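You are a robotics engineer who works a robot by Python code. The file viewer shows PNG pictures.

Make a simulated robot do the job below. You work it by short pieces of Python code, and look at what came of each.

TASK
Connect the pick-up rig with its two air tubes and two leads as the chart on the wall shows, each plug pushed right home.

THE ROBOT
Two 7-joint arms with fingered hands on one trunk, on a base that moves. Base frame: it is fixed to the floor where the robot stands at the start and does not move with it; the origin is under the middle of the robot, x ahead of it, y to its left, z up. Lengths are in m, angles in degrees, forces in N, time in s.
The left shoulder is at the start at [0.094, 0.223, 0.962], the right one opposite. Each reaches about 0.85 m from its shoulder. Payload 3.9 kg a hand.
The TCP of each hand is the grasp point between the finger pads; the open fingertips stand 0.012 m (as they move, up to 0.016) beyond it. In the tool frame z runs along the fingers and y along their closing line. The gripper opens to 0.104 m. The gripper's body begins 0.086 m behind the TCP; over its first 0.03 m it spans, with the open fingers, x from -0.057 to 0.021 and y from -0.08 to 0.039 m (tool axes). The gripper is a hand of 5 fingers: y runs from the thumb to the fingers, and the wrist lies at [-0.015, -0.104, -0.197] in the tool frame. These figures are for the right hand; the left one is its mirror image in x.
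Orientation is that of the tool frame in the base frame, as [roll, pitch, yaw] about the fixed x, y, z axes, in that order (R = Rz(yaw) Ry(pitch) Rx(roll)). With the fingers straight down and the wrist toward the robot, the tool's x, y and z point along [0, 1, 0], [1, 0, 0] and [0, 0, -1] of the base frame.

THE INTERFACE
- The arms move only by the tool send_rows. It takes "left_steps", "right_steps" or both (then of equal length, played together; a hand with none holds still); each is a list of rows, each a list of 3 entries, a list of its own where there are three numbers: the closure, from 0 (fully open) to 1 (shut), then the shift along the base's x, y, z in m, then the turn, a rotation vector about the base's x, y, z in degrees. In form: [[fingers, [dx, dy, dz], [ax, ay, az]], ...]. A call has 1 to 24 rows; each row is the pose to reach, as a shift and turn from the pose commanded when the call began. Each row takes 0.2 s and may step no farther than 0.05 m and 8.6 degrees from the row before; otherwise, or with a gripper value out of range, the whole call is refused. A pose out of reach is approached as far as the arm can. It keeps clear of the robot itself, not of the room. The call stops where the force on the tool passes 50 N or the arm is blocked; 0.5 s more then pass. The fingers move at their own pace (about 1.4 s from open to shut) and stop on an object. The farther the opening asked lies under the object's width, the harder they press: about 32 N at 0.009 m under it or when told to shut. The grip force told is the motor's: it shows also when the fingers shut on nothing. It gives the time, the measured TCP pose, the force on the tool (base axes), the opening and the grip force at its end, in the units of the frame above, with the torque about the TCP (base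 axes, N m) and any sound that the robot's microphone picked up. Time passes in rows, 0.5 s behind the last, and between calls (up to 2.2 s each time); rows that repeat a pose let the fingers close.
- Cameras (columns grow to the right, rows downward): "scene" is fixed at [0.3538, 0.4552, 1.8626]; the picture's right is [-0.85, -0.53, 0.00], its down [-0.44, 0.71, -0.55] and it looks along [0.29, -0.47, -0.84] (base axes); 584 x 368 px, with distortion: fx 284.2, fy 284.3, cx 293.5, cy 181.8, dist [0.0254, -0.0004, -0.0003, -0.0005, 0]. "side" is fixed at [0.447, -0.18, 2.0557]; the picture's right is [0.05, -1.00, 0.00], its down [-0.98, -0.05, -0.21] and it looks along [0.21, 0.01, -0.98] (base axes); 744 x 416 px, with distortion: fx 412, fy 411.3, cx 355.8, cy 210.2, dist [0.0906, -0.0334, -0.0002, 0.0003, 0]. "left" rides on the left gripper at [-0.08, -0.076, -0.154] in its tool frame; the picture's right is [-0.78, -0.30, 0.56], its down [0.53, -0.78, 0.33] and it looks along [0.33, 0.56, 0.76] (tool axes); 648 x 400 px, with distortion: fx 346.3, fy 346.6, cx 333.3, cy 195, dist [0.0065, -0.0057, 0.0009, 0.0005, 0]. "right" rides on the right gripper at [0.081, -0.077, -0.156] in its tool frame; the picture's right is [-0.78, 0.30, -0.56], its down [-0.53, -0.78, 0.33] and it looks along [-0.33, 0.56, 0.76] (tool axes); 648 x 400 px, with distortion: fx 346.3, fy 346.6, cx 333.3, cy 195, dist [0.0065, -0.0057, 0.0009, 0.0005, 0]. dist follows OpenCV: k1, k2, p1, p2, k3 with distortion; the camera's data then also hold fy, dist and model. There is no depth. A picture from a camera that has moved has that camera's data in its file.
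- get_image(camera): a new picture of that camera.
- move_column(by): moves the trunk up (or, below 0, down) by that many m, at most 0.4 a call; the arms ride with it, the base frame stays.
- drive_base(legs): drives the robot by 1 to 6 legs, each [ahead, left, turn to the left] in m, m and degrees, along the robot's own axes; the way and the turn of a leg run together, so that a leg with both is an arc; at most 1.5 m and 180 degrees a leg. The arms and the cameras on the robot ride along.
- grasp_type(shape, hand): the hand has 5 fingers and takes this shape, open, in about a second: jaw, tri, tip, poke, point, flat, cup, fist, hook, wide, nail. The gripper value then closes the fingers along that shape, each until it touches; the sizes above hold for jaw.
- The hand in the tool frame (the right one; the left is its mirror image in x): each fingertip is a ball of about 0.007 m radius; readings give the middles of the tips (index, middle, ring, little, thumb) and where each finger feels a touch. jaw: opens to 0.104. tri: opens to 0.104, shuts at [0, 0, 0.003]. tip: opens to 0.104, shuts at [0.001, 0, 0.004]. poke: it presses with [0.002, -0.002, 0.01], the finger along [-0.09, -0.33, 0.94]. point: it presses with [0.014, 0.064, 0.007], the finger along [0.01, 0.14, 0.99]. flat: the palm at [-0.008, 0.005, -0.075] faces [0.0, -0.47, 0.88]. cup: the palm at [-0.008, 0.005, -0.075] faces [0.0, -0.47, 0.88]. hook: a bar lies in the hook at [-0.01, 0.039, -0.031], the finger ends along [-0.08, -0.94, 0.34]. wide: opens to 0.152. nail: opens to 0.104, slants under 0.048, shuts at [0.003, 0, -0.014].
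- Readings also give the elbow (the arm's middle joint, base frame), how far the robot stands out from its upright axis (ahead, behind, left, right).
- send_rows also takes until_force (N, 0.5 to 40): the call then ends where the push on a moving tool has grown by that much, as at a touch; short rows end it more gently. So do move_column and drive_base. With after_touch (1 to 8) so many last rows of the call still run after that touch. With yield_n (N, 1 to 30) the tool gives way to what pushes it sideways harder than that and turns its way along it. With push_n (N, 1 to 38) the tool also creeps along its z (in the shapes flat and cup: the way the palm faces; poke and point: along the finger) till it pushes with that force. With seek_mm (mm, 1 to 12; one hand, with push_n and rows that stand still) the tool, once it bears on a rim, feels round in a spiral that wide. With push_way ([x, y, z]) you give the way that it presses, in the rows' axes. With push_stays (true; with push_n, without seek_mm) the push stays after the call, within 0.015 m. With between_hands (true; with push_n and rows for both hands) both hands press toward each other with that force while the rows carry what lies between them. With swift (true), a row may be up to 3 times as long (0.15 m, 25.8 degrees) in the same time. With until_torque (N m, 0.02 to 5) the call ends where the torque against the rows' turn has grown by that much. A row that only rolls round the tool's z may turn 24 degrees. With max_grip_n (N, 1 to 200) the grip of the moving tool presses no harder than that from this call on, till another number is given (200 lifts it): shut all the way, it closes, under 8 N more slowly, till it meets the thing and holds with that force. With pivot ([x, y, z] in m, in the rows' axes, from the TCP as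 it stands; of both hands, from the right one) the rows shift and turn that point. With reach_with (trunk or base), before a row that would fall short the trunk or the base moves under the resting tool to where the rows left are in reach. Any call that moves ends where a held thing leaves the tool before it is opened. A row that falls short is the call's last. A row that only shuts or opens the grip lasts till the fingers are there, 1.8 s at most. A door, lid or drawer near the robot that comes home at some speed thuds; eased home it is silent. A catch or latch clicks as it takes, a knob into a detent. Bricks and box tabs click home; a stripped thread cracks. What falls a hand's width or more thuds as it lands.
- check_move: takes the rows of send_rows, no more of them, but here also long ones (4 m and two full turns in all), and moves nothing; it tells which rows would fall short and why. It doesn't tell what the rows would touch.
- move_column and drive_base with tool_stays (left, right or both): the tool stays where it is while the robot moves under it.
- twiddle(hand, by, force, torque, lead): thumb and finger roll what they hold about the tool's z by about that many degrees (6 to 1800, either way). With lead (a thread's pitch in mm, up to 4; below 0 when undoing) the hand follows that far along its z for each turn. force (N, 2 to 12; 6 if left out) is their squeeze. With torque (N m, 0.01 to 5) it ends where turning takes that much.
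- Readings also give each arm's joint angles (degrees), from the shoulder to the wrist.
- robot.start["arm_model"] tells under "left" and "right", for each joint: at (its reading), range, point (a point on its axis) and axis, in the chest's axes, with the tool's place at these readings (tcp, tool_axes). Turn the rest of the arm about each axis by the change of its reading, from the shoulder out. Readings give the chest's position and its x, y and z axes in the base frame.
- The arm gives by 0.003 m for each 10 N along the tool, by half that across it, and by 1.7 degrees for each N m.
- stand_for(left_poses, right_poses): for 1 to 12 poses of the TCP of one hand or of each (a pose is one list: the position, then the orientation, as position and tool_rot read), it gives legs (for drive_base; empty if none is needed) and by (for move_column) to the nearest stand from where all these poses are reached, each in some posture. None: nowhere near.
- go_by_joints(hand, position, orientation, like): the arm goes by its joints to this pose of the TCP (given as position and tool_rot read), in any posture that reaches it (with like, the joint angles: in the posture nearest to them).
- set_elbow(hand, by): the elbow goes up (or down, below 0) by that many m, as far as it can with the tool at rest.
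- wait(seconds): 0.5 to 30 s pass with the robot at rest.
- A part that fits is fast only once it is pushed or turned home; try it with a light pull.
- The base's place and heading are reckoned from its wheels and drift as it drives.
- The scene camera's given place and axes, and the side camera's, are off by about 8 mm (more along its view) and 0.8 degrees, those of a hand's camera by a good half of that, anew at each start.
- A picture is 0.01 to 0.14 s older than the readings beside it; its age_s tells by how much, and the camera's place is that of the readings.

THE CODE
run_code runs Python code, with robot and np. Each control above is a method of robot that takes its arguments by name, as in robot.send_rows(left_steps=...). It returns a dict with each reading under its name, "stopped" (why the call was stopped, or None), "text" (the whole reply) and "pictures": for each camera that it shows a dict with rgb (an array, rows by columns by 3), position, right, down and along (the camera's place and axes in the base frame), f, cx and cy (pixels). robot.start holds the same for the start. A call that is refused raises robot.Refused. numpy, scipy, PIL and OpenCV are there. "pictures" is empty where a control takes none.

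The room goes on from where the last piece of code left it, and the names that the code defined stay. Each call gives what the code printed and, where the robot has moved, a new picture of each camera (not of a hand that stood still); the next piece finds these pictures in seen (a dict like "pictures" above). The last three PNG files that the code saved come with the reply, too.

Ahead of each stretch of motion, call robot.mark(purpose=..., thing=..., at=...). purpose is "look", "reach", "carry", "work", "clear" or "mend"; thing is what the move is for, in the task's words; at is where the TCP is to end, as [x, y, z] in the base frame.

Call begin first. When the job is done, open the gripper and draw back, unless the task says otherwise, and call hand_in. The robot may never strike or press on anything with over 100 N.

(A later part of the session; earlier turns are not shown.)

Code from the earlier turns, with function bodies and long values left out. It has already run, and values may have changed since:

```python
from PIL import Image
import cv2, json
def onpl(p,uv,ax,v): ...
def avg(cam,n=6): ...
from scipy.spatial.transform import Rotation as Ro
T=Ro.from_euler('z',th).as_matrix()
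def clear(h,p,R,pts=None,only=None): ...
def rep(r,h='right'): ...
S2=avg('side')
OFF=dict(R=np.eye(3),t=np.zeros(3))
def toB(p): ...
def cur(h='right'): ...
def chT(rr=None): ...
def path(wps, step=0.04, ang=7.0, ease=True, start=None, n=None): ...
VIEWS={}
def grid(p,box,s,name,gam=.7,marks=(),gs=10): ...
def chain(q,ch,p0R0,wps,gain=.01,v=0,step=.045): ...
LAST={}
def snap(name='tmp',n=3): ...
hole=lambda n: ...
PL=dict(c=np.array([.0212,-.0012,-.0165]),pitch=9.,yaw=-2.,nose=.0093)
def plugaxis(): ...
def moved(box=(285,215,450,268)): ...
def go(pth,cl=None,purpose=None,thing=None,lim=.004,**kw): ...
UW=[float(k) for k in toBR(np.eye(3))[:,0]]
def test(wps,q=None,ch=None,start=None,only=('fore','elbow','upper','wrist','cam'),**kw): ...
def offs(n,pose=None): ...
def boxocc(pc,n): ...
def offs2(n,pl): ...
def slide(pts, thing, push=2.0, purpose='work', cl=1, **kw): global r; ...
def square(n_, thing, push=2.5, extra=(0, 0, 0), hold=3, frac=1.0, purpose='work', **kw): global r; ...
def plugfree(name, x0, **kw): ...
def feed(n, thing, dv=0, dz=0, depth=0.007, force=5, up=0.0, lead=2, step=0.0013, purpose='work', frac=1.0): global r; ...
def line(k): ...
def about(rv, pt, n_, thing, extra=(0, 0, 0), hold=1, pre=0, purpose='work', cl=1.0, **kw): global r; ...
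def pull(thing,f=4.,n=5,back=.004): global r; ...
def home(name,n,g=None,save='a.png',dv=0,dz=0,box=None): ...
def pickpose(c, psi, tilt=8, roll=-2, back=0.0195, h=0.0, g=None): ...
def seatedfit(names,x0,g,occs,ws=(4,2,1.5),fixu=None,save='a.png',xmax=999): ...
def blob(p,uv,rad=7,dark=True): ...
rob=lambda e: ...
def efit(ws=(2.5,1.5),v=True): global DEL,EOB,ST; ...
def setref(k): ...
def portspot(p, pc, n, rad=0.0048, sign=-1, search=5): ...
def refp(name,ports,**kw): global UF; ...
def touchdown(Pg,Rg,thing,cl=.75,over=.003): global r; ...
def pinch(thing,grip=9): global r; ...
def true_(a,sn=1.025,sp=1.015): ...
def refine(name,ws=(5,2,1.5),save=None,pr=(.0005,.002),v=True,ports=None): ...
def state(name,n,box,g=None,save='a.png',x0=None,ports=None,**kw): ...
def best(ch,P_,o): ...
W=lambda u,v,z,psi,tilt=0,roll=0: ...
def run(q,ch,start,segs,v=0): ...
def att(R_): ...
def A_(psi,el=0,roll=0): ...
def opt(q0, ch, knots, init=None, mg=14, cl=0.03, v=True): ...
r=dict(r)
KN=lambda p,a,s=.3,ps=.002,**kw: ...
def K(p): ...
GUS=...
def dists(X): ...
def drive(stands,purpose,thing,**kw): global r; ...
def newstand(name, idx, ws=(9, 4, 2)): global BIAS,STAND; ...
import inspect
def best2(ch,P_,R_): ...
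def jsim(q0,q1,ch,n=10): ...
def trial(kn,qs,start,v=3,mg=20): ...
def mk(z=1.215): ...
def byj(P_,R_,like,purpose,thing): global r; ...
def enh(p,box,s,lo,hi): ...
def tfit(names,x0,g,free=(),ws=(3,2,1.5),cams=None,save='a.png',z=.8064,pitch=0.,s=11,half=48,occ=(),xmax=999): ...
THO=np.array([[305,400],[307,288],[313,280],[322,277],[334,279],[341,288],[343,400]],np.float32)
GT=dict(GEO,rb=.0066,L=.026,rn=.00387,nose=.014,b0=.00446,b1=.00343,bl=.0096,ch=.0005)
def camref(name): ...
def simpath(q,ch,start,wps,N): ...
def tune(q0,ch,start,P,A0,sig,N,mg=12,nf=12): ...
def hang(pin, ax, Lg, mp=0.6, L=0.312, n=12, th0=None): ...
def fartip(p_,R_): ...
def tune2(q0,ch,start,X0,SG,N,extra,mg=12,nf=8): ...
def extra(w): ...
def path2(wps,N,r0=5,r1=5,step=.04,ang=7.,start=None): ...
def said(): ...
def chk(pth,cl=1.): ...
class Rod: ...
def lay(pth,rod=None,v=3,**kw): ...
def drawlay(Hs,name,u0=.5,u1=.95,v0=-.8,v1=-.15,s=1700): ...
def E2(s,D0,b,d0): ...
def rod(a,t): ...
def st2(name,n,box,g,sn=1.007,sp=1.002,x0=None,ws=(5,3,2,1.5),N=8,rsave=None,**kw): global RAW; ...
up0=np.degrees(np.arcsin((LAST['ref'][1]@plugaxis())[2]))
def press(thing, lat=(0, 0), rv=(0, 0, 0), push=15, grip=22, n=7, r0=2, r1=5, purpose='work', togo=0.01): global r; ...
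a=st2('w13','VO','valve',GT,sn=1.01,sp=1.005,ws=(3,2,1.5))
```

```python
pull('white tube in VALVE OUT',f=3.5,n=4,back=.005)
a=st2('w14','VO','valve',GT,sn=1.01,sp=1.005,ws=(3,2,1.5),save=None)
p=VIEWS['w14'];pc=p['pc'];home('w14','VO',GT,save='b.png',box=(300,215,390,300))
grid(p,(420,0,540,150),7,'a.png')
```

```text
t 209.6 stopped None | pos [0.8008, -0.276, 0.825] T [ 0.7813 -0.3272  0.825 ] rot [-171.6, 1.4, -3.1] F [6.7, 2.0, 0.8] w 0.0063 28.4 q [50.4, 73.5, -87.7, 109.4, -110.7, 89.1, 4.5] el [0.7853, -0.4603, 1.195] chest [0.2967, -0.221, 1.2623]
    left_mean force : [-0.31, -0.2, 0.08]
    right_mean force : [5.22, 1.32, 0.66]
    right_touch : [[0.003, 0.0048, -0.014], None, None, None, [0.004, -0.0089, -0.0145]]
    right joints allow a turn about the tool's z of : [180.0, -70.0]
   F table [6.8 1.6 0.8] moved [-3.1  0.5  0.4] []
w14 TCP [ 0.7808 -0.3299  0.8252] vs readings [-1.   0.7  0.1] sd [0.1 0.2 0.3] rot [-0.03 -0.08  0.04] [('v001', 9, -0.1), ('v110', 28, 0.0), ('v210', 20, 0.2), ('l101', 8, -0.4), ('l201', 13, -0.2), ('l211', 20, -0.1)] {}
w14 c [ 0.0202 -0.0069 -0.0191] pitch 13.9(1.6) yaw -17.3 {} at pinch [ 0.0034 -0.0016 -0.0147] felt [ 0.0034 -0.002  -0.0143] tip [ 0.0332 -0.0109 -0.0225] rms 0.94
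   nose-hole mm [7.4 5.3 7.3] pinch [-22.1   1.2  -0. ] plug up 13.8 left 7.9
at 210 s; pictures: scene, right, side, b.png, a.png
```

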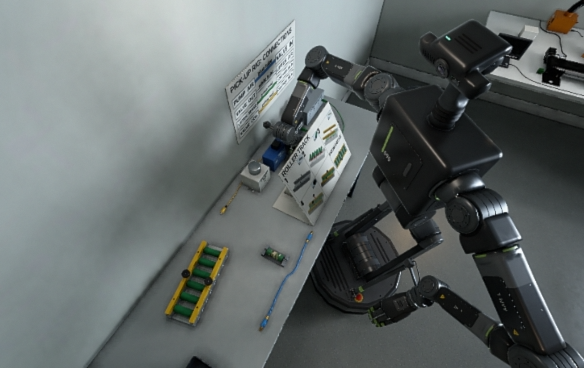

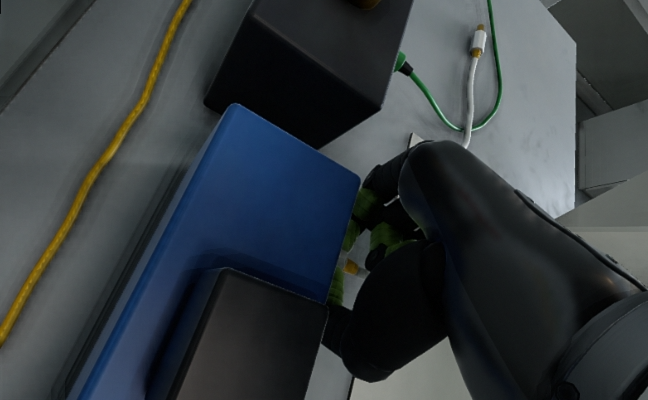

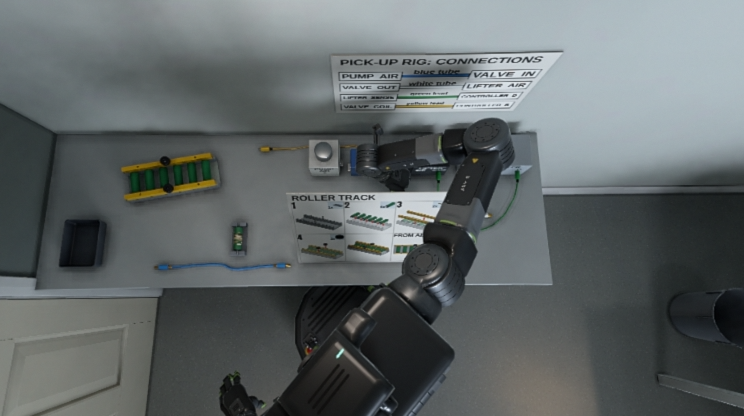

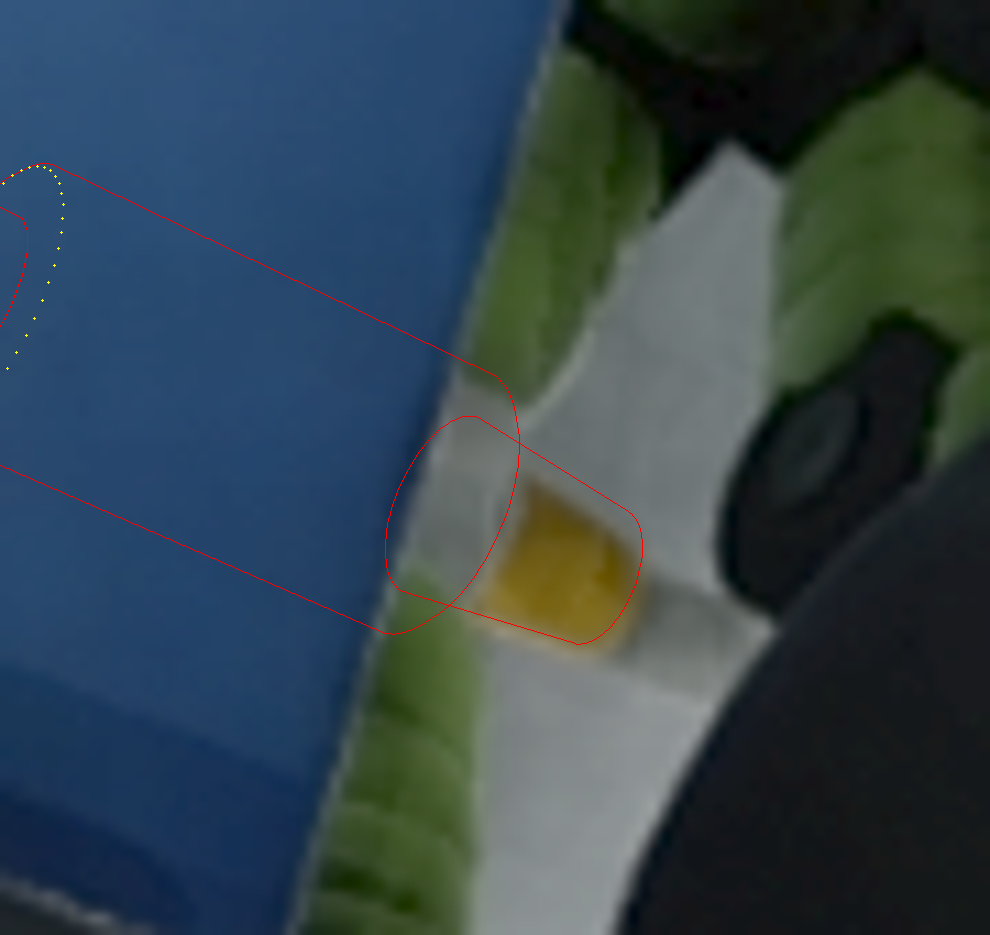

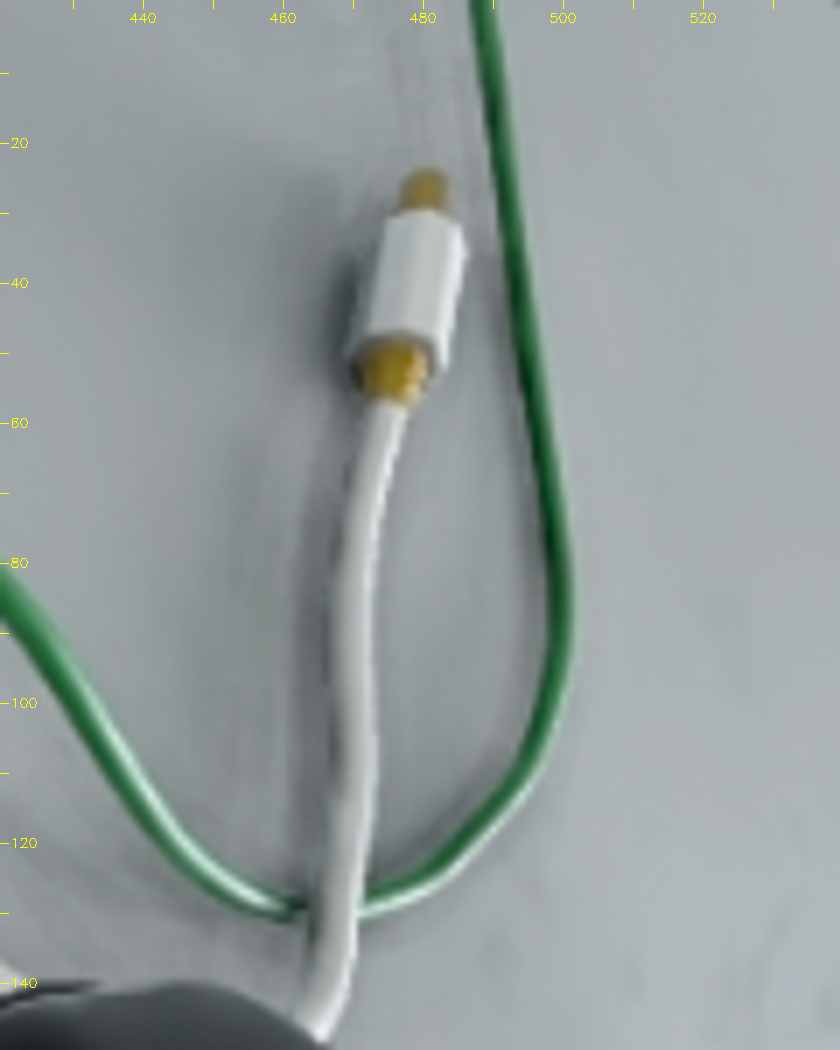

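```python
f0=onpl(pc,(480.3,33),2,.8064);f1_=onpl(pc,(476.5,52),2,.8064);ps=np.degrees(np.arctan2(*(f0-f1_)[1::-1]));print(f0,f1_,ps)
cF,psF,_=tfit(['w14'],(f0[0],f0[1],ps),GT,ws=(3,2,1.5),half=28,s=16)
print([onpl(pc,k,2,.802).round(3).tolist() for k in ((489,5),(493,35),(497,60),(500,90),(490,115),(465,130),(440,112))])
Pg,Rg=pickpose(cF,psF,2,-1.5,back=.0185);print(Pg,best2(chT(),Pg,Rg))
P_,R_=cur();wp=[(P_+[0,0,.004],R_),((.778,-.335,.865),A_(-8,-1,8)),((.775,-.41,.895),A_(-14,0,8)),((.745,-.52,.885),A_(-40,1,5)),(Pg+[.004,.006,.05],A_(psF+8,2,0)),(Pg+[0,0,.017],Rg)]
print(chain(np.array(r['right_joint angles']),chT(),cur(),wp,v=2));test(wp)
```

```text
[ 0.674  -0.6295  0.8064] [ 0.6749 -0.6005  0.8064] -91.77757434414282
['w14'] front [ 0.6743 -0.626   0.8064] psi -92.6 {} rms 1.39
[[0.663, -0.69, 0.802], [0.65, -0.652, 0.802], [0.638, -0.623, 0.802], [0.627, -0.587, 0.802], [0.637, -0.546, 0.802], [0.668, -0.507, 0.802], [0.702, -0.505, 0.802]]
[ 0.6741 -0.6044  0.7929] [([55, 99, -127, 91, -57, 56, 14], (0.059, 'wrist', 'ctl'), 20, [0.68, -0.62, 1.27])]
   0 [ 0.78 -0.33  0.85] [  52.   75.  -86.  112. -109.   92.    5.] [ 0.75 -0.52  1.2 ] (0.041, 'wrist', 'sheet')
   2 [ 0.78 -0.39  0.89] [  52.   89.  -84.  120. -106.   92.    4.] [ 0.72 -0.58  1.25] (0.047, 'wrist', 'sheet')
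   4 [ 0.77 -0.46  0.89] [  48.   99.  -87.  119. -102.   84.    6.] [ 0.69 -0.61  1.28] (0.051, 'cam', 'wall')
   6 [ 0.75 -0.52  0.89] [ 45. 104. -91. 116. -96.  77.  10.] [ 0.67 -0.62  1.31] (0.05, 'wrist', 'sheet')
   8 [ 0.72 -0.55  0.88] [ 43. 107. -95. 113. -88.  71.  14.] [ 0.67 -0.63  1.32] (0.049, 'wrist', 'sheet')
   10 [ 0.7  -0.58  0.87] [  41.  108. -100.  109.  -79.   65.   16.] [ 0.66 -0.63  1.32] (0.056, 'wrist', 'sheet')
   12 [ 0.68 -0.6   0.85] [  40.  107. -105.  103.  -68.   60.   17.] [ 0.67 -0.63  1.32] (0.079, 'wrist', 'sheet')
   14 [ 0.67 -0.6   0.81] [  39.  100. -112.   93.  -55.   55.   13.] [ 0.69 -0.61  1.29] (0.073, 'cam', 'ctl')
(array([  39.0509,  100.4288, -111.768 ,   93.3631,  -54.8848,   55.4619,   12.9706]), (0.041, 'wrist', 'sheet'), 21, np.float64(0.0))
   rows 16 q [  39.  100. -111.   93.  -55.   55.   13.] el [ 0.69 -0.61  1.29] (0.041, 'wrist', 'sheet') (0.008, 'hand', 'valve') miss 0.000
at 210 s; pictures: a.png
```

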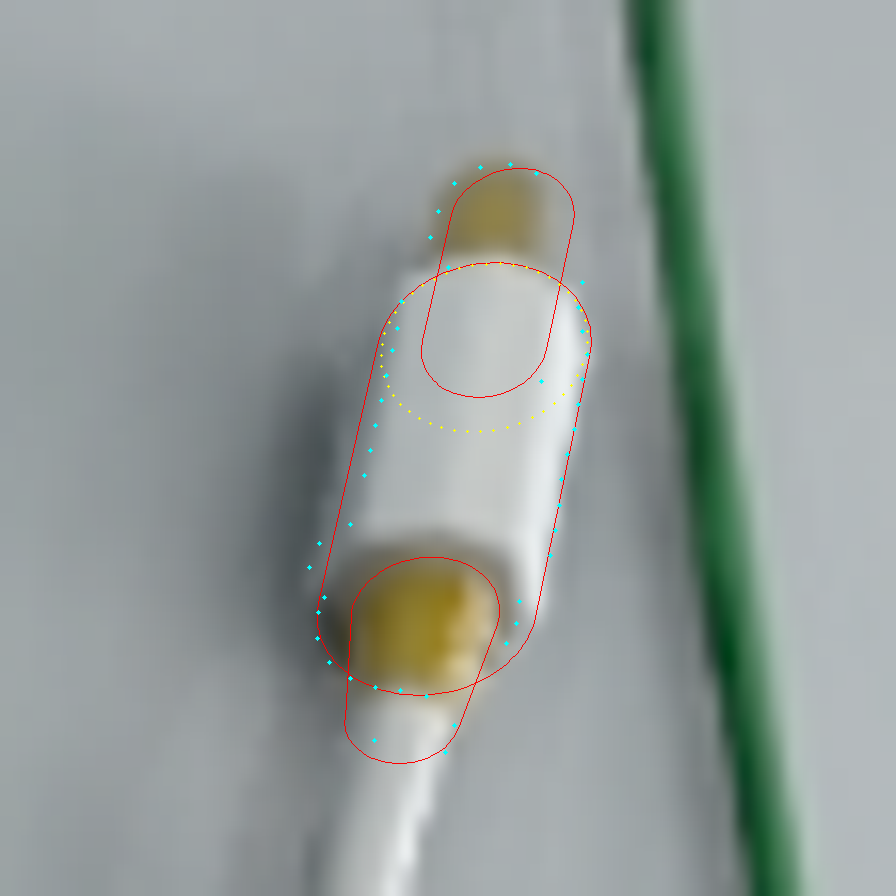

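```python
Pg,Rg=pickpose((.675,-.628),-89,2,-1.5,back=.0185)
P_,R_=cur();wp=[((.778,-.332,.86),A_(-8,-1,8)),((.775,-.41,.895),A_(-16,0,8)),((.745,-.52,.885),A_(-42,1,5)),(Pg+[.005,.007,.05],A_(-82,2,0)),(Pg+[0,0,.018],Rg)]
pth=path2(wp,17,2,3,ang=8)
robot.mark(purpose='clear',thing='white tube in VALVE OUT',at=[float(k) for k in toB(pth[2][0]).round(4)])
go([(P_,R_)]+pth[:3],[.77]*4)
snap('w15',6);refine('w15');home('w15','VO',GT,save='b.png')
```

```text
max step 0.041 turn 6.8
t 212.8 stopped None | pos [0.7908, -0.2953, 0.8791] T [ 0.7701 -0.3458  0.8791] rot [-172.2, 0.3, -7.5] F [-0.4, 0.1, -0.4] w 0.0245 0.2 q [52.8, 81.0, -84.6, 117.9, -106.2, 94.4, 8.2] el [0.7778, -0.4916, 1.2228] chest [0.2956, -0.2217, 1.2629]
    right joints allow a turn about the tool's z of : [320.0, -70.0]
   now [ 0.7709 -0.3492  0.8791] aim [ 0.7767 -0.3512  0.8789] elbow [ 0.74 -0.55  1.22] (0.036, 'wrist', 'sheet')
w15 TCP [ 0.7706 -0.3508  0.8795] vs readings [-0.7 -1.3  0.3] sd [0.1 0.2 0.3] rot [ 0.03 -0.    0.12] [('v001', 7, 0.3), ('v101', 13, -0.0), ('v111', 11, -0.4), ('l010', 16, -0.1), ('l111', 18, 0.1), ('l201', 20, 0.0), ('l211', 20, 0.0)] {}
at 213 s; pictures: scene, right, side, b.png
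```

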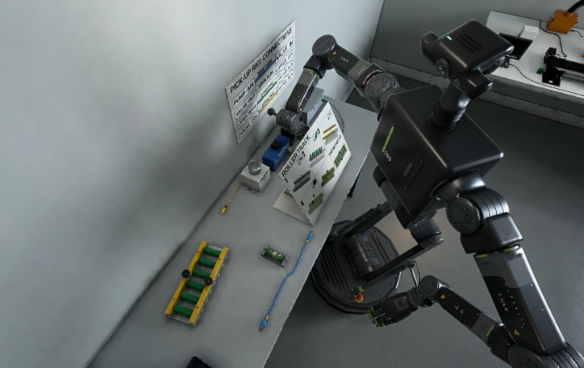

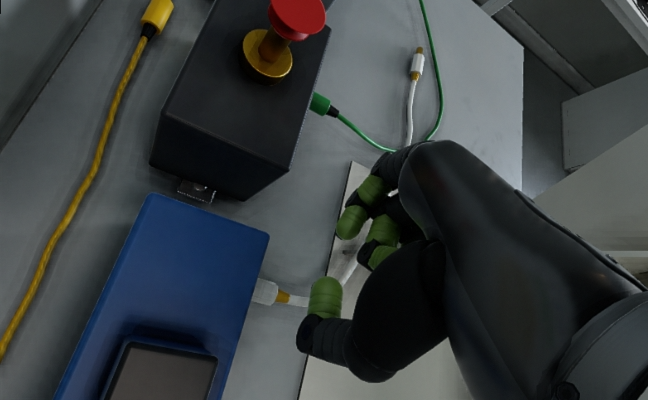

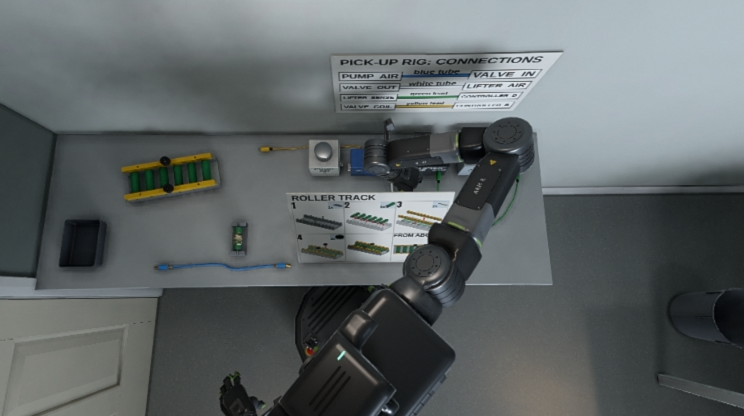

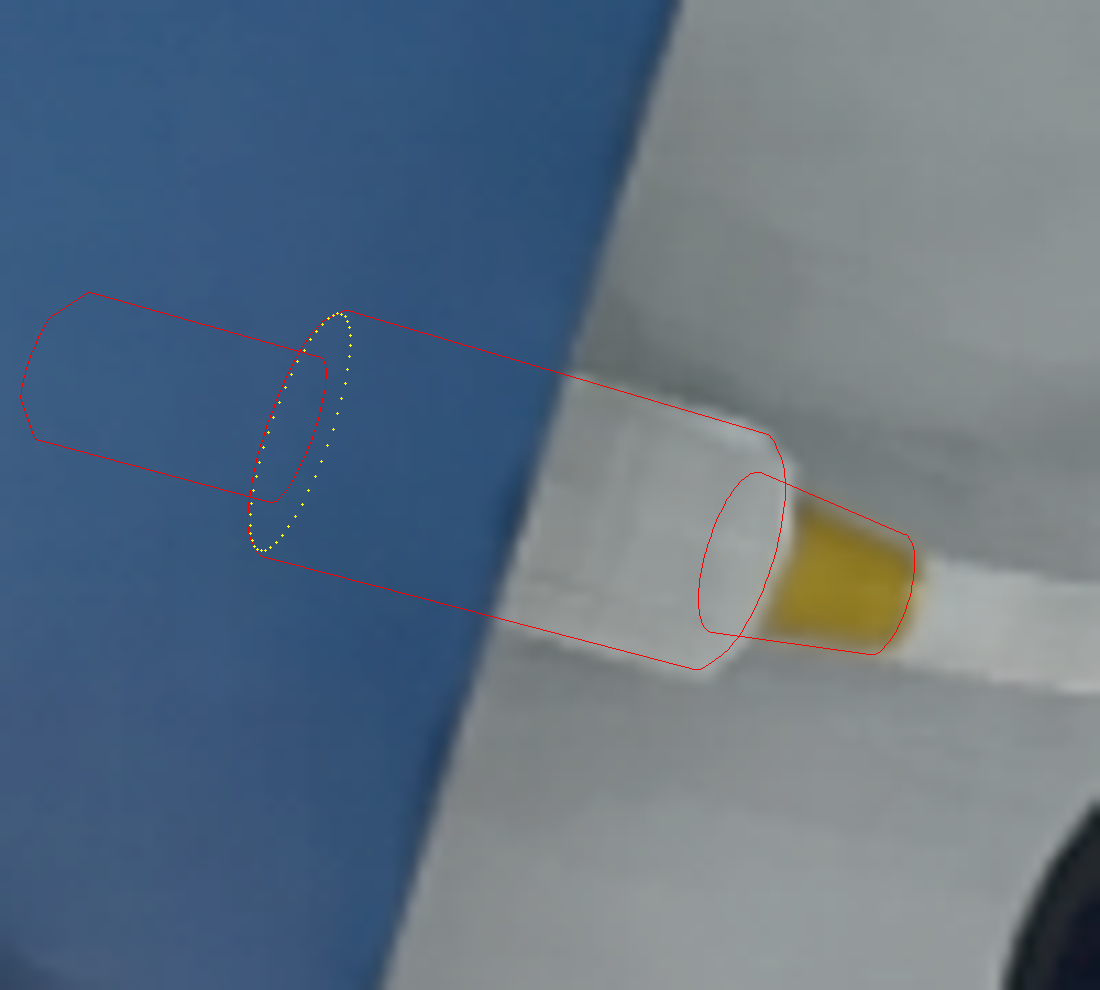

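```python
wp=[((.775,-.41,.895),A_(-18,0,8)),((.745,-.52,.885),A_(-44,1,5)),(Pg+[.005,.007,.05],A_(-82,2,0)),(Pg+[0,0,.018],Rg)]
pth=path2(wp,14,2,3,ang=8);go(pth,.75,'reach','white tube, second plug')
snap('w16',10);camref('w16')
cF,psF,_=tfit(['w16'],(.675,-.628,-89),GT,occ=(THO,),ws=(7,4,2,1.5))
```

```text
max step 0.035 turn 7.3
t 216.5 stopped None | pos [0.7122, -0.5604, 0.8107] T [ 0.6745 -0.6052  0.8107] rot [178.5, -1.8, -85.0] F [0.4, 0.6, -0.4] w 0.0264 0.0 q [47.7, 101.0, -118.5, 93.7, -60.0, 57.2, 13.0] el [0.7193, -0.5708, 1.2878] chest [0.2963, -0.2221, 1.264]
    right joints allow a turn about the tool's z of : [210.0, -110.0]
   now [ 0.6749 -0.6085  0.8107] aim [ 0.6735 -0.6065  0.8109] elbow [ 0.68 -0.62  1.29] (0.076, 'wrist', 'ctl')
   ref [ 0.6745 -0.6081  0.8112] [-89, 2, -2] readings [ 0.6749 -0.6085  0.8107]
['w16'] front [ 0.6753 -0.6246  0.8064] psi -90.6 {} rms 0.82
at 217 s; pictures: scene, right, side, a.png
```

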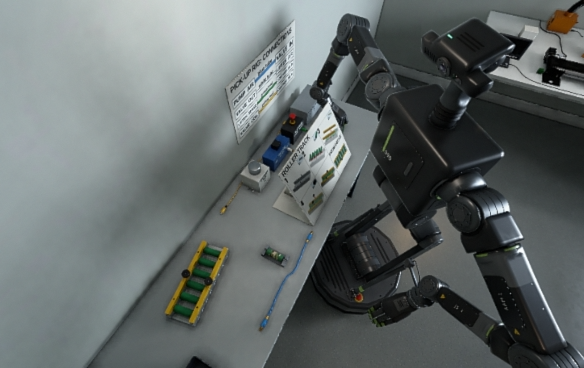

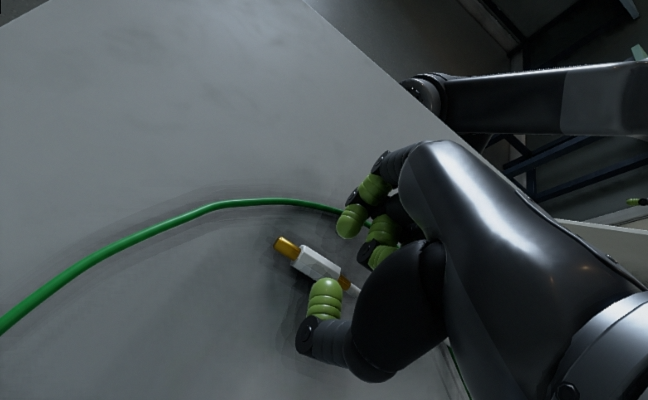

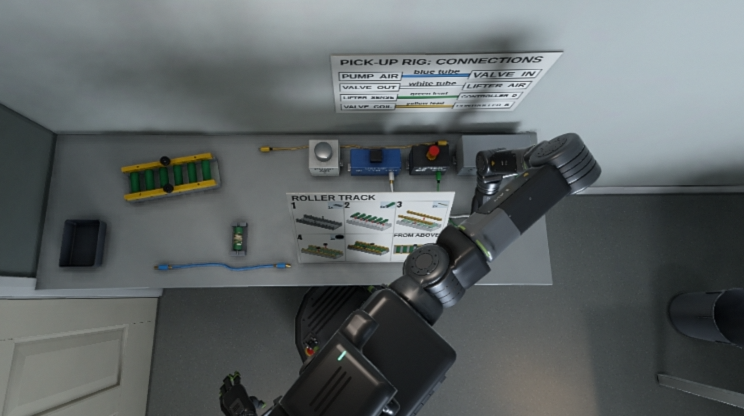

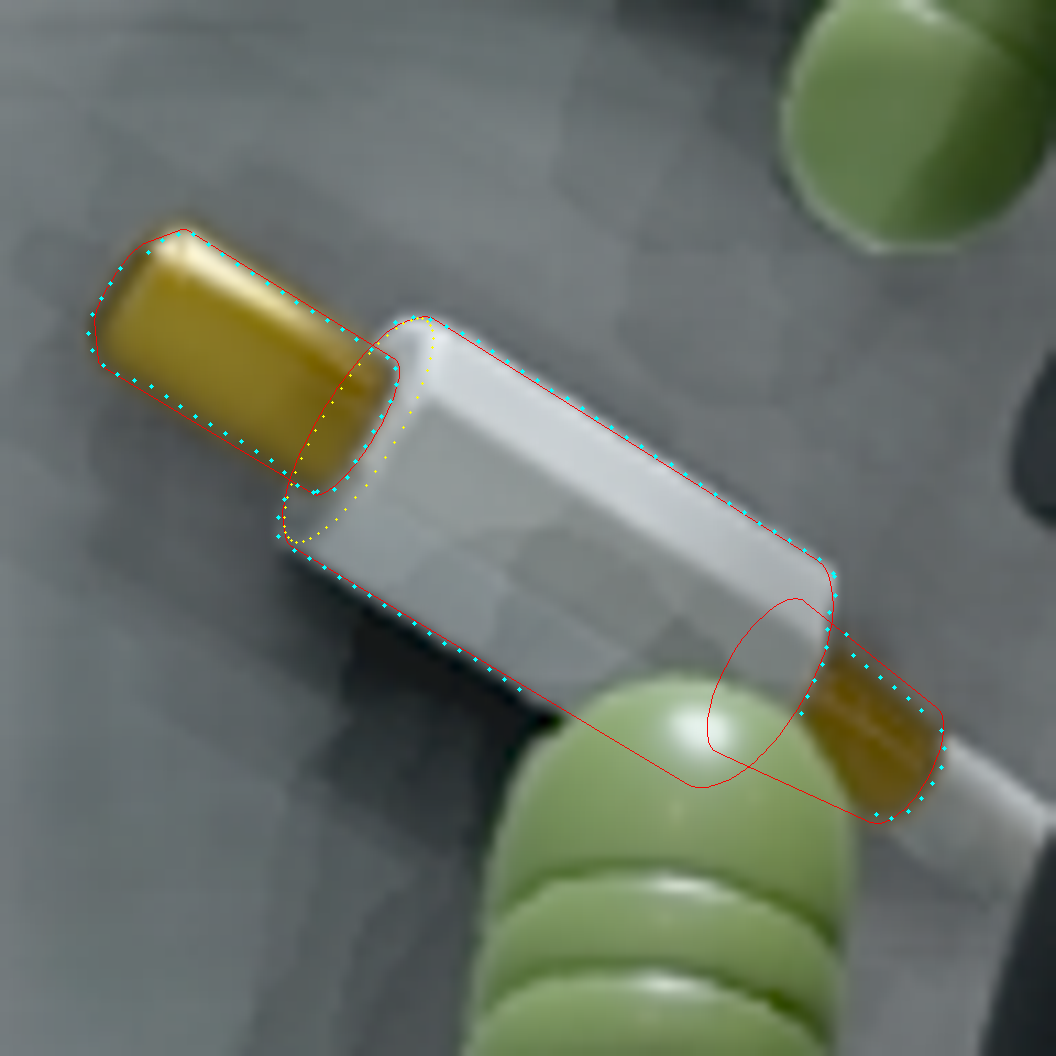

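```python
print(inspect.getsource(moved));moved(box=(285,185,400,268))
ref=robot.start['pictures']['side']['rgb'];now=avg('side',6)['rgb']
def off(box):
    f_=lambda im:cv2.GaussianBlur(cv2.cvtColor(im,cv2.COLOR_RGB2GRAY).astype(np.float32),(0,0),.8)[box[1]:box[3],box[0]:box[2]]
    w=np.eye(2,3,dtype=np.float32);cc,w=cv2.findTransformECC(f_(ref),f_(now),w,cv2.MOTION_TRANSLATION,(3,100,1e-6));return w[:,2].round(2),round(cc,3)
print('top left',off((282,186,330,215)),'bottom left',off((292,240,340,268)),'mid',off((350,186,400,215)),'track',off((120,150,225,203)),'cradle',off((226,218,254,256)),'pump',off((305,137,343,180)))
Image.fromarray(np.vstack([np.array(Image.fromarray(i).crop((270,130,480,275)).resize((1050,725),Image.BICUBIC)) for i in (ref,now)])).save('a.png')
```

```text
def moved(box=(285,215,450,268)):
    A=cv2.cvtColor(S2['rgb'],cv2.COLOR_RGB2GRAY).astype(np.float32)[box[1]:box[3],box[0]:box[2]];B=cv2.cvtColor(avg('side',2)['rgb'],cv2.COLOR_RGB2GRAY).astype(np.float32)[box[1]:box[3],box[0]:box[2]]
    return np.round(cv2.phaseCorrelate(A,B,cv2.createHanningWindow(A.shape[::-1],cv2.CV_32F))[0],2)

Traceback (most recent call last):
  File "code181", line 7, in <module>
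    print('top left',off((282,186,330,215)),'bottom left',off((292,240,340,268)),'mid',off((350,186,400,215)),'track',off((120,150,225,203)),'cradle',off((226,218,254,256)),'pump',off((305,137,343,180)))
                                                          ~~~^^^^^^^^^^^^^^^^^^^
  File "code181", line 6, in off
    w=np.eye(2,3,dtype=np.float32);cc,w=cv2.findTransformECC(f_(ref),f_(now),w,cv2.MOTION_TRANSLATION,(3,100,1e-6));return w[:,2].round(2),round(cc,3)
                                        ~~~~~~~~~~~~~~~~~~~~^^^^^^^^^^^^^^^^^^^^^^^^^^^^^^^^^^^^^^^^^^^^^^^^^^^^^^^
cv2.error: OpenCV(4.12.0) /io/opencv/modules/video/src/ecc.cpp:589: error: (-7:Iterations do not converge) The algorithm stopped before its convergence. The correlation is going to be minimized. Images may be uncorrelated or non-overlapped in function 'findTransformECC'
at 217 s; pictures: none, as the robot has not moved
```

```python
def off(box,ref,now):
    f_=lambda im:cv2.GaussianBlur(cv2.cvtColor(im,cv2.COLOR_RGB2GRAY).astype(np.float32),(0,0),.8)[box[1]:box[3],box[0]:box[2]]
    w=np.eye(2,3,dtype=np.float32)
    try:cc,w=cv2.findTransformECC(f_(ref),f_(now),w,cv2.MOTION_TRANSLATION,(3,100,1e-6));return w[:,2].round(2).tolist(),round(cc,3)
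    except cv2.error:return None
def others():
    ref=S2['rgb'];now=avg('side',6)['rgb']
    print({k:off(b,ref,now) for k,b in dict(tl=(282,186,330,215),bl=(292,240,340,268),mid=(350,186,400,215),tr=(420,186,458,210),track=(120,150,225,203),cradle=(226,218,254,256),pump=(305,137,343,180),bin=(52,214,112,272)).items()});return ref,now
ref,now=others()
Image.fromarray(np.vstack([np.array(Image.fromarray(i).crop((270,130,480,275)).resize((1050,725),Image.BICUBIC)) for i in (ref,now)])).save('a.png')
```

```text
{'tl': ([-0.3400000035762787, 0.019999999552965164], 0.423), 'bl': ([-0.7699999809265137, 0.30000001192092896], 0.523), 'mid': ([0.41999998688697815, 1.340000033378601], 0.871), 'tr': ([0.11999999731779099, 2.2100000381469727], 0.957), 'track': ([0.27000001072883606, 0.09000000357627869], 0.962), 'cradle': ([0.18000000715255737, -0.05000000074505806], 0.963), 'pump': ([-0.019999999552965164, 0.05999999865889549], 0.995), 'bin': ([-0.33000001311302185, -0.17000000178813934], 0.977)}
at 217 s; pictures: a.png
```

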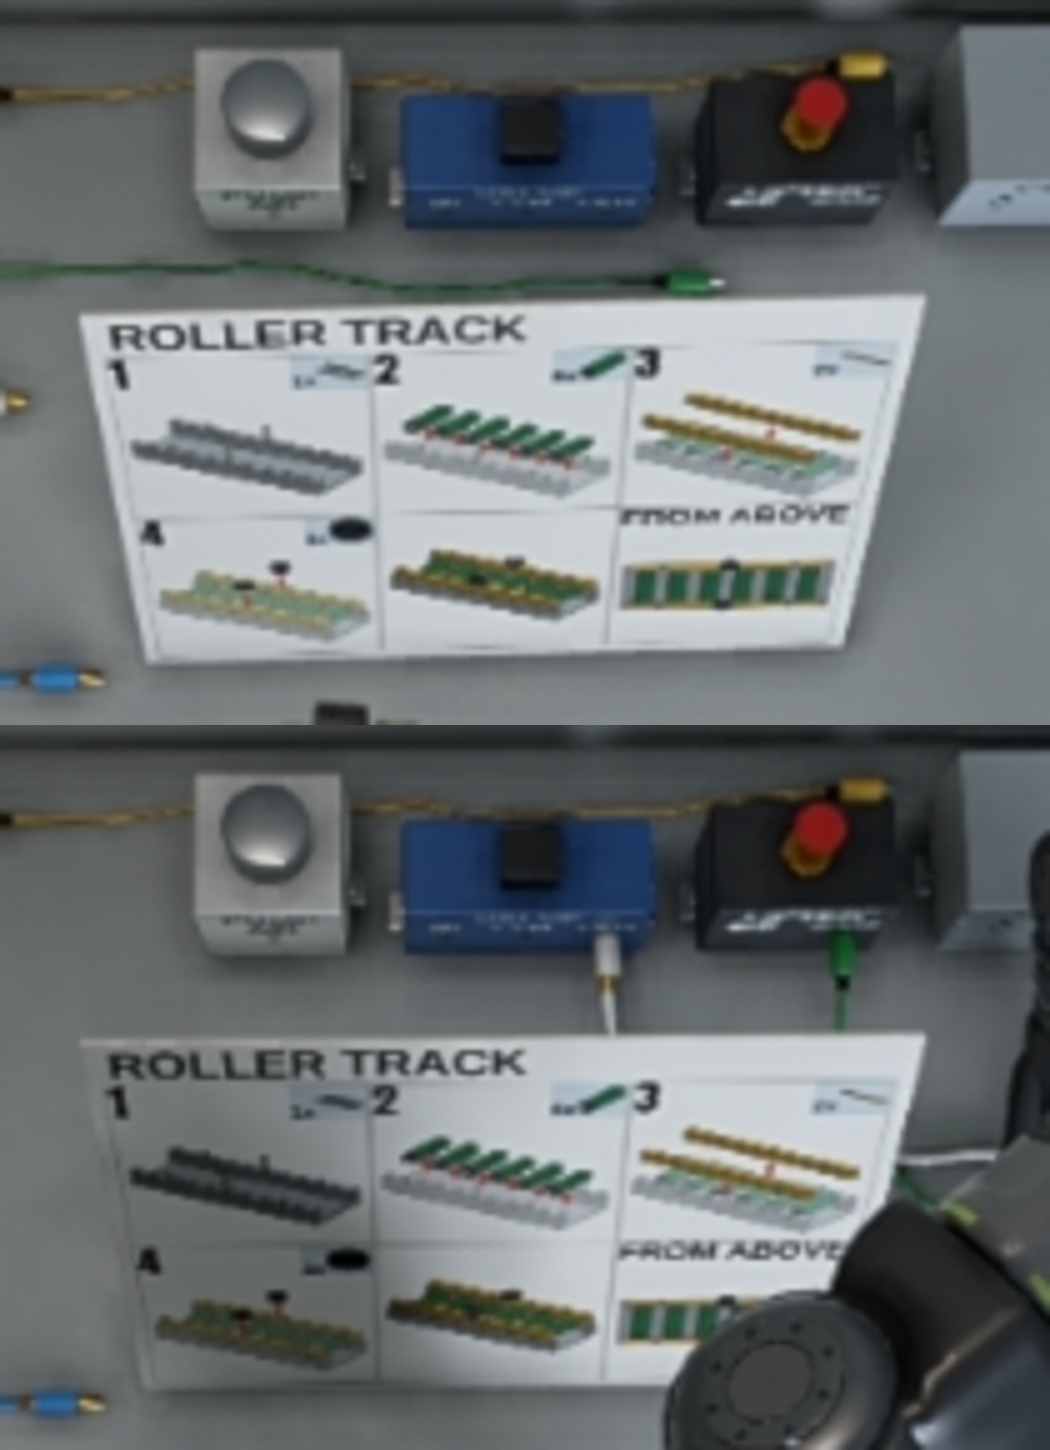

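```python
GUS[1]=(GUS[1][0]-[.005,0,0],GUS[1][1]-[.005,0,0])
class Rod2(Rod):
    # far end seated in a port
    def E(s,D0,b,d0):
        D,X=s.nodes(D0,b);return E2(s,D0,b,d0)+1000*(30*((X[...,-2,:]-s.port)**2).sum(-1)+.5*((D[...,-1,:]-[1,0,0])**2).sum(-1))
def seed(rd_,pts):
    pts=np.array(pts,float);s_=np.r_[0,np.cumsum(np.linalg.norm(np.diff(pts,axis=0),axis=1))];X=np.c_[[np.interp(np.linspace(0,s_[-1],rd_.n+1),s_,pts[:,k]) for k in range(3)]].T;rd_.D=np.diff(X,axis=0);rd_.D/=np.linalg.norm(rd_.D,axis=1)[:,None];print('len',s_[-1].round(3))
PL.update(c=np.array([.022,-.001,-.013]),pitch=-2.,yaw=-1.)
Pg,Rg=pickpose(cF,psF,2,-1.5,back=.0185)
def mkrod():
    rd_=Rod2(L=.304,mu=.7);rd_.port=hole('VO')-[.004,0,0];rd_.w[-3:]=0
    seed(rd_,[(.675,-.589,.806),(.68,-.50,.806),(.70,-.44,.807),(.722,-.383,.815),(.745,-.342,.832),(.765,-.333,.839),(.778,-.332,.8395)]);return rd_
Hs=[]
for wp in ([(Pg+[0,0,.02],Rg),((.70,-.57,.845),A_(-50,2,2)),((.74,-.50,.86),A_(-15,1,4)),((.76,-.44,.845),A_(0,1,4)),((.762,-.419,.8265),A_(0,1,4))],):
    rd,H=lay([(Pg,Rg)]*2+path(wp,step=.01,ang=5,ease=False,start=(Pg,Rg)),rod=mkrod(),v=3);Hs.append(H);print(H[-1].round(3))
    print(chain(np.array(r['right_joint angles']),chT(),(Pg,Rg),wp,v=2))
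drawlay(Hs,'a.png')
```

```text
len 0.3
   0 [ 0.674 -0.603  0.793] [-91, 2, -2] far [ 0.797 -0.332  0.841] 3 0 M tool [ 0.     0.001 -0.001]
   3 [ 0.674 -0.603  0.813] [-91, 2, -2] far [ 0.797 -0.33   0.841] 3 0 M tool [ 0.     0.002 -0.002]
   6 [ 0.679 -0.597  0.828] [-76, 2, 0] far [ 0.798 -0.331  0.841] 3 -1 M tool [-0.     0.001  0.001]
   9 [ 0.691 -0.583  0.839] [-61, 2, 1] far [ 0.798 -0.33   0.841] 2 -1 M tool [-0.    -0.004  0.002]
   12 [ 0.703 -0.566  0.847] [-47, 2, 2] far [ 0.798 -0.331  0.841] 2 -2 M tool [-0.    -0.006  0.001]
   15 [ 0.718 -0.542  0.854] [-34, 1, 3] far [ 0.798 -0.333  0.841] 3 -2 M tool [ 0.    -0.007 -0.009]
   18 [ 0.733 -0.514  0.859] [-22, 1, 4] far [ 0.797 -0.335  0.842] 3 -2 M tool [ 0.    -0.008 -0.018]
   21 [ 0.745 -0.487  0.859] [-12, 1, 4] far [ 0.797 -0.337  0.843] 3 -3 M tool [ 0.001 -0.008 -0.027]
   24 [ 0.756 -0.459  0.852] [-5, 1, 4] far [ 0.795 -0.323  0.836] -2 -1 M tool [-0.002 -0.044  0.022]
   27 [ 0.761 -0.433  0.841] [0, 1, 4] far [ 0.795 -0.322  0.834] -3 -1 M tool [-0.002 -0.053  0.023]
   29 [ 0.762 -0.419  0.826] [0, 1, 4] far [ 0.794 -0.321  0.834] -3 0 M tool [-0.002 -0.058  0.018]
[[ 0.749 -0.42   0.84 ]
 [ 0.725 -0.418  0.848]
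 [ 0.709 -0.412  0.866]
 [ 0.698 -0.4    0.886]
 [ 0.689 -0.383  0.903]
 [ 0.678 -0.362  0.911]
 [ 0.67  -0.338  0.906]
 [ 0.67  -0.319  0.89 ]
 [ 0.68  -0.309  0.869]
 [ 0.697 -0.308  0.851]
 [ 0.719 -0.313  0.839]
 [ 0.743 -0.319  0.834]
 [ 0.768 -0.32   0.834]
 [ 0.794 -0.321  0.834]
 [ 0.808 -0.322  0.834]]
   0 [ 0.67 -0.6   0.81] [  47.  101. -117.   95.  -60.   58.   15.] [ 0.68 -0.62  1.29] (0.075, 'cam', 'ctl')
   2 [ 0.68 -0.6   0.83] [  45.  104. -110.  103.  -75.   60.   16.] [ 0.67 -0.63  1.3 ] (0.071, 'wrist', 'sheet')
   4 [ 0.69 -0.58  0.84] [  43.  104. -105.  109.  -87.   64.   16.] [ 0.67 -0.62  1.31] (0.042, 'wrist', 'sheet')
   6 [ 0.71 -0.56  0.85] [  41.  104. -100.  115.  -98.   67.   14.] [ 0.68 -0.62  1.3 ] (0.021, 'wrist', 'sheet')
   8 [ 0.72 -0.53  0.86] [  41.  102.  -96.  119. -107.   72.   10.] [ 0.68 -0.62  1.3 ] (0.012, 'wrist', 'sheet')
   10 [ 0.74 -0.5   0.86] [  41.   98.  -91.  122. -114.   78.    4.] [ 0.7  -0.61  1.28] (0.006, 'wrist', 'sheet')
   12 [ 0.76 -0.43  0.84] [  41.   87.  -88.  120. -121.   85.    0.] [ 0.72 -0.58  1.24] (0.007, 'wrist', 'sheet')
   13 [ 0.76 -0.42  0.83] [  41.   84.  -88.  117. -121.   86.    2.] [ 0.73 -0.56  1.22] (0.011, 'fore', 'sheet')
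(array([  40.559 ,   83.5322,  -87.7397,  117.4977, -121.2769,   85.8343,    1.6138]), (0.006, 'wrist', 'sheet'), 22, np.float64(0.0))
at 217 s; pictures: a.png
```

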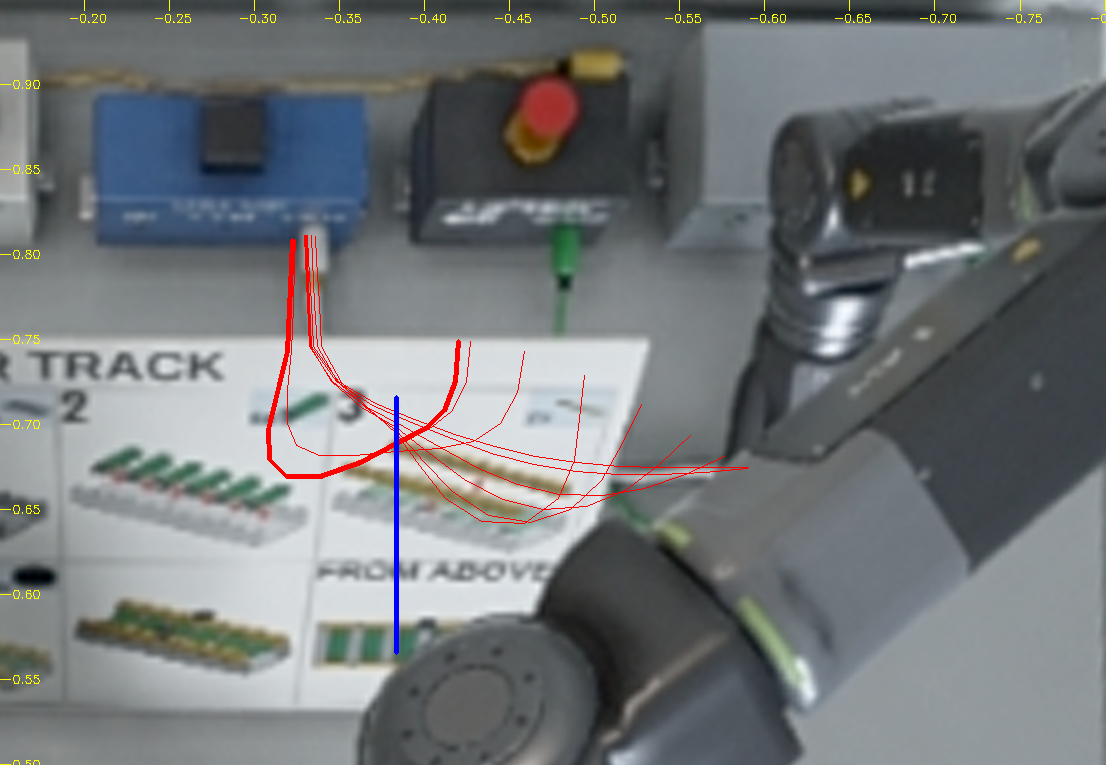

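```python
def cross_(s,X,b):
    Y=np.vstack([b,X]);out=[]
    for a_,b_ in GUS:
        for i in range(len(Y)-1):
            t=(a_[1]-Y[i,1])/(Y[i+1,1]-Y[i,1]+1e-12)
            if 0<=t<1:
                C_=Y[i]+t*(Y[i+1]-Y[i]);ue=a_[0]+(C_[2]-a_[2])*(b_[0]-a_[0])/(b_[2]-a_[2]);out.append((i,t,C_,200*max(0,ue+.005-C_[0])))
    return out
class Rod3(Rod):
    port=None;mg=.6;cr=()
    def E(s,D0,b,d0):
        D,X=s.nodes(D0,b);e=E2(s,D0,b,d0);Y=np.concatenate([np.broadcast_to(b,X[...,:1,:].shape),X],-2)
        if s.port is not None:e=e+1000*(150*((X[...,-2,:]-s.port)**2).sum(-1)+.5*((D[...,-1,:]-[1,0,0])**2).sum(-1))
        for i,t,C_,N in s.cr:
            d=Y[...,i,:]*(1-t)+Y[...,i+1,:]*t-C_;e=e+1000*s.mg*N*np.sqrt((d[...,1:]**2).sum(-1)+.0004**2)
        return e
    def step(s,pin,ax,it=200):
        X=Rod.step(s,pin,ax,it);s.cr=cross_(s,X,s.b);return X
def mkrod(mg):
    rd_=Rod3(L=.304,mu=.7);rd_.mg=mg;rd_.port=hole('VO')-[.004,0,0];rd_.w[-3:]=0
    seed(rd_,[(.675,-.589,.806),(.68,-.50,.806),(.70,-.44,.807),(.722,-.383,.815),(.745,-.342,.832),(.765,-.333,.839),(.778,-.332,.8395)]);return rd_
Hs=[]
wp=[(Pg+[0,0,.015],Rg),((.705,-.575,.83),A_(-55,1,2)),((.745,-.51,.852),A_(-24,0,4)),((.762,-.445,.845),A_(-6,0,4)),((.762,-.419,.8265),A_(0,0,4))]
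for mg in (.4,.9):
    rd,H=lay([(Pg,Rg)]*2+path(wp,step=.006,ang=3,ease=False,start=(Pg,Rg)),rod=mkrod(mg),v=6);Hs.append(H);print(rd.cr)
print(chain(np.array(r['right_joint angles']),chT(),(Pg,Rg),wp,v=2))
drawlay(Hs,'a.png')
```

```text
len 0.3
   0 [ 0.674 -0.603  0.793] [-91, 2, -2] far [ 0.8   -0.332  0.84 ] 3 0 M tool [ 0.     0.001 -0.001]
   6 [ 0.677 -0.601  0.814] [-83, 2, -1] far [ 0.8   -0.332  0.84 ] 3 0 M tool [ 0.     0.007 -0.001]
   12 [ 0.693 -0.587  0.825] [-66, 1, 1] far [ 0.801 -0.332  0.84 ] 3 0 M tool [ 0.     0.01  -0.009]
   18 [ 0.712 -0.567  0.834] [-50, 1, 2] far [ 0.801 -0.332  0.839] 4 0 M tool [ 0.001  0.01  -0.014]
   24 [ 0.731 -0.538  0.847] [-36, 0, 3] far [ 0.801 -0.333  0.84 ] 4 0 M tool [ 0.001  0.008 -0.024]
   30 [ 0.747 -0.505  0.852] [-23, 0, 4] far [ 0.801 -0.333  0.84 ] 5 0 M tool [ 0.001  0.004 -0.032]
   36 [ 0.758 -0.471  0.849] [-13, 0, 4] far [ 0.801 -0.334  0.84 ] 5 0 M tool [ 0.001 -0.004 -0.042]
   42 [ 0.762 -0.438  0.842] [-4, 0, 4] far [ 0.8   -0.335  0.84 ] 6 0 M tool [ 0.001 -0.015 -0.048]
   46 [ 0.762 -0.419  0.826] [0, 0, 4] far [ 0.8   -0.335  0.84 ] 6 0 M tool [ 0.002 -0.017 -0.057]
[(8, np.float64(0.5571847717854684), array([ 0.7055, -0.3832,  0.8307]), np.float64(1.6701284480981293))]
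len 0.3
   0 [ 0.674 -0.603  0.793] [-91, 2, -2] far [ 0.8   -0.332  0.84 ] 3 0 M tool [ 0.     0.001 -0.001]
   6 [ 0.677 -0.601  0.814] [-83, 2, -1] far [ 0.8   -0.332  0.84 ] 3 0 M tool [ 0.     0.007 -0.002]
   12 [ 0.693 -0.587  0.825] [-66, 1, 1] far [ 0.801 -0.332  0.84 ] 3 0 M tool [ 0.     0.01  -0.009]
   18 [ 0.712 -0.567  0.834] [-50, 1, 2] far [ 0.801 -0.333  0.839] 4 0 M tool [ 0.001  0.011 -0.014]
   24 [ 0.731 -0.538  0.847] [-36, 0, 3] far [ 0.801 -0.333  0.839] 4 0 M tool [ 0.001  0.009 -0.024]
   30 [ 0.747 -0.505  0.852] [-23, 0, 4] far [ 0.801 -0.333  0.84 ] 5 0 M tool [ 0.001  0.005 -0.032]
   36 [ 0.758 -0.471  0.849] [-13, 0, 4] far [ 0.801 -0.334  0.84 ] 5 0 M tool [ 0.001 -0.004 -0.042]
   42 [ 0.762 -0.438  0.842] [-4, 0, 4] far [ 0.801 -0.334  0.84 ] 5 0 M tool [ 0.001 -0.015 -0.049]
   46 [ 0.762 -0.419  0.826] [0, 0, 4] far [ 0.8   -0.335  0.84 ] 6 0 M tool [ 0.002 -0.014 -0.061]
[(8, np.float64(0.5090314489649082), array([ 0.704 , -0.3832,  0.8332]), np.float64(1.8278607450095352))]
   0 [ 0.67 -0.6   0.81] [  47.  101. -117.   94.  -61.   57.   15.] [ 0.68 -0.62  1.29] (0.071, 'cam', 'ctl')
   2 [ 0.68 -0.59  0.82] [  45.  102. -111.  101.  -75.   60.   15.] [ 0.68 -0.62  1.29] (0.074, 'fore', 'sheet')
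   4 [ 0.7  -0.58  0.83] [  44.  102. -106.  106.  -87.   63.   14.] [ 0.68 -0.62  1.29] (0.05, 'fore', 'sheet')
   6 [ 0.72 -0.55  0.84] [  43.  101. -100.  111.  -97.   68.   11.] [ 0.68 -0.62  1.29] (0.034, 'fore', 'sheet')
   8 [ 0.74 -0.52  0.85] [  43.   99.  -95.  116. -105.   75.    6.] [ 0.69 -0.61  1.29] (0.031, 'wrist', 'sheet')
   10 [ 0.76 -0.47  0.85] [  44.   92.  -91.  118. -113.   82.    2.] [ 0.71 -0.59  1.26] (0.025, 'wrist', 'sheet')
   12 [ 0.76 -0.42  0.83] [  43.   84.  -90.  117. -120.   86.    0.] [ 0.73 -0.56  1.22] (0.014, 'fore', 'sheet')
(array([  43.0159,   83.5433,  -89.99  ,  116.9412, -120.0645,   85.5692,    0.4993]), (0.014, 'fore', 'sheet'), 26, np.float64(0.0))
at 217 s; pictures: a.png
```

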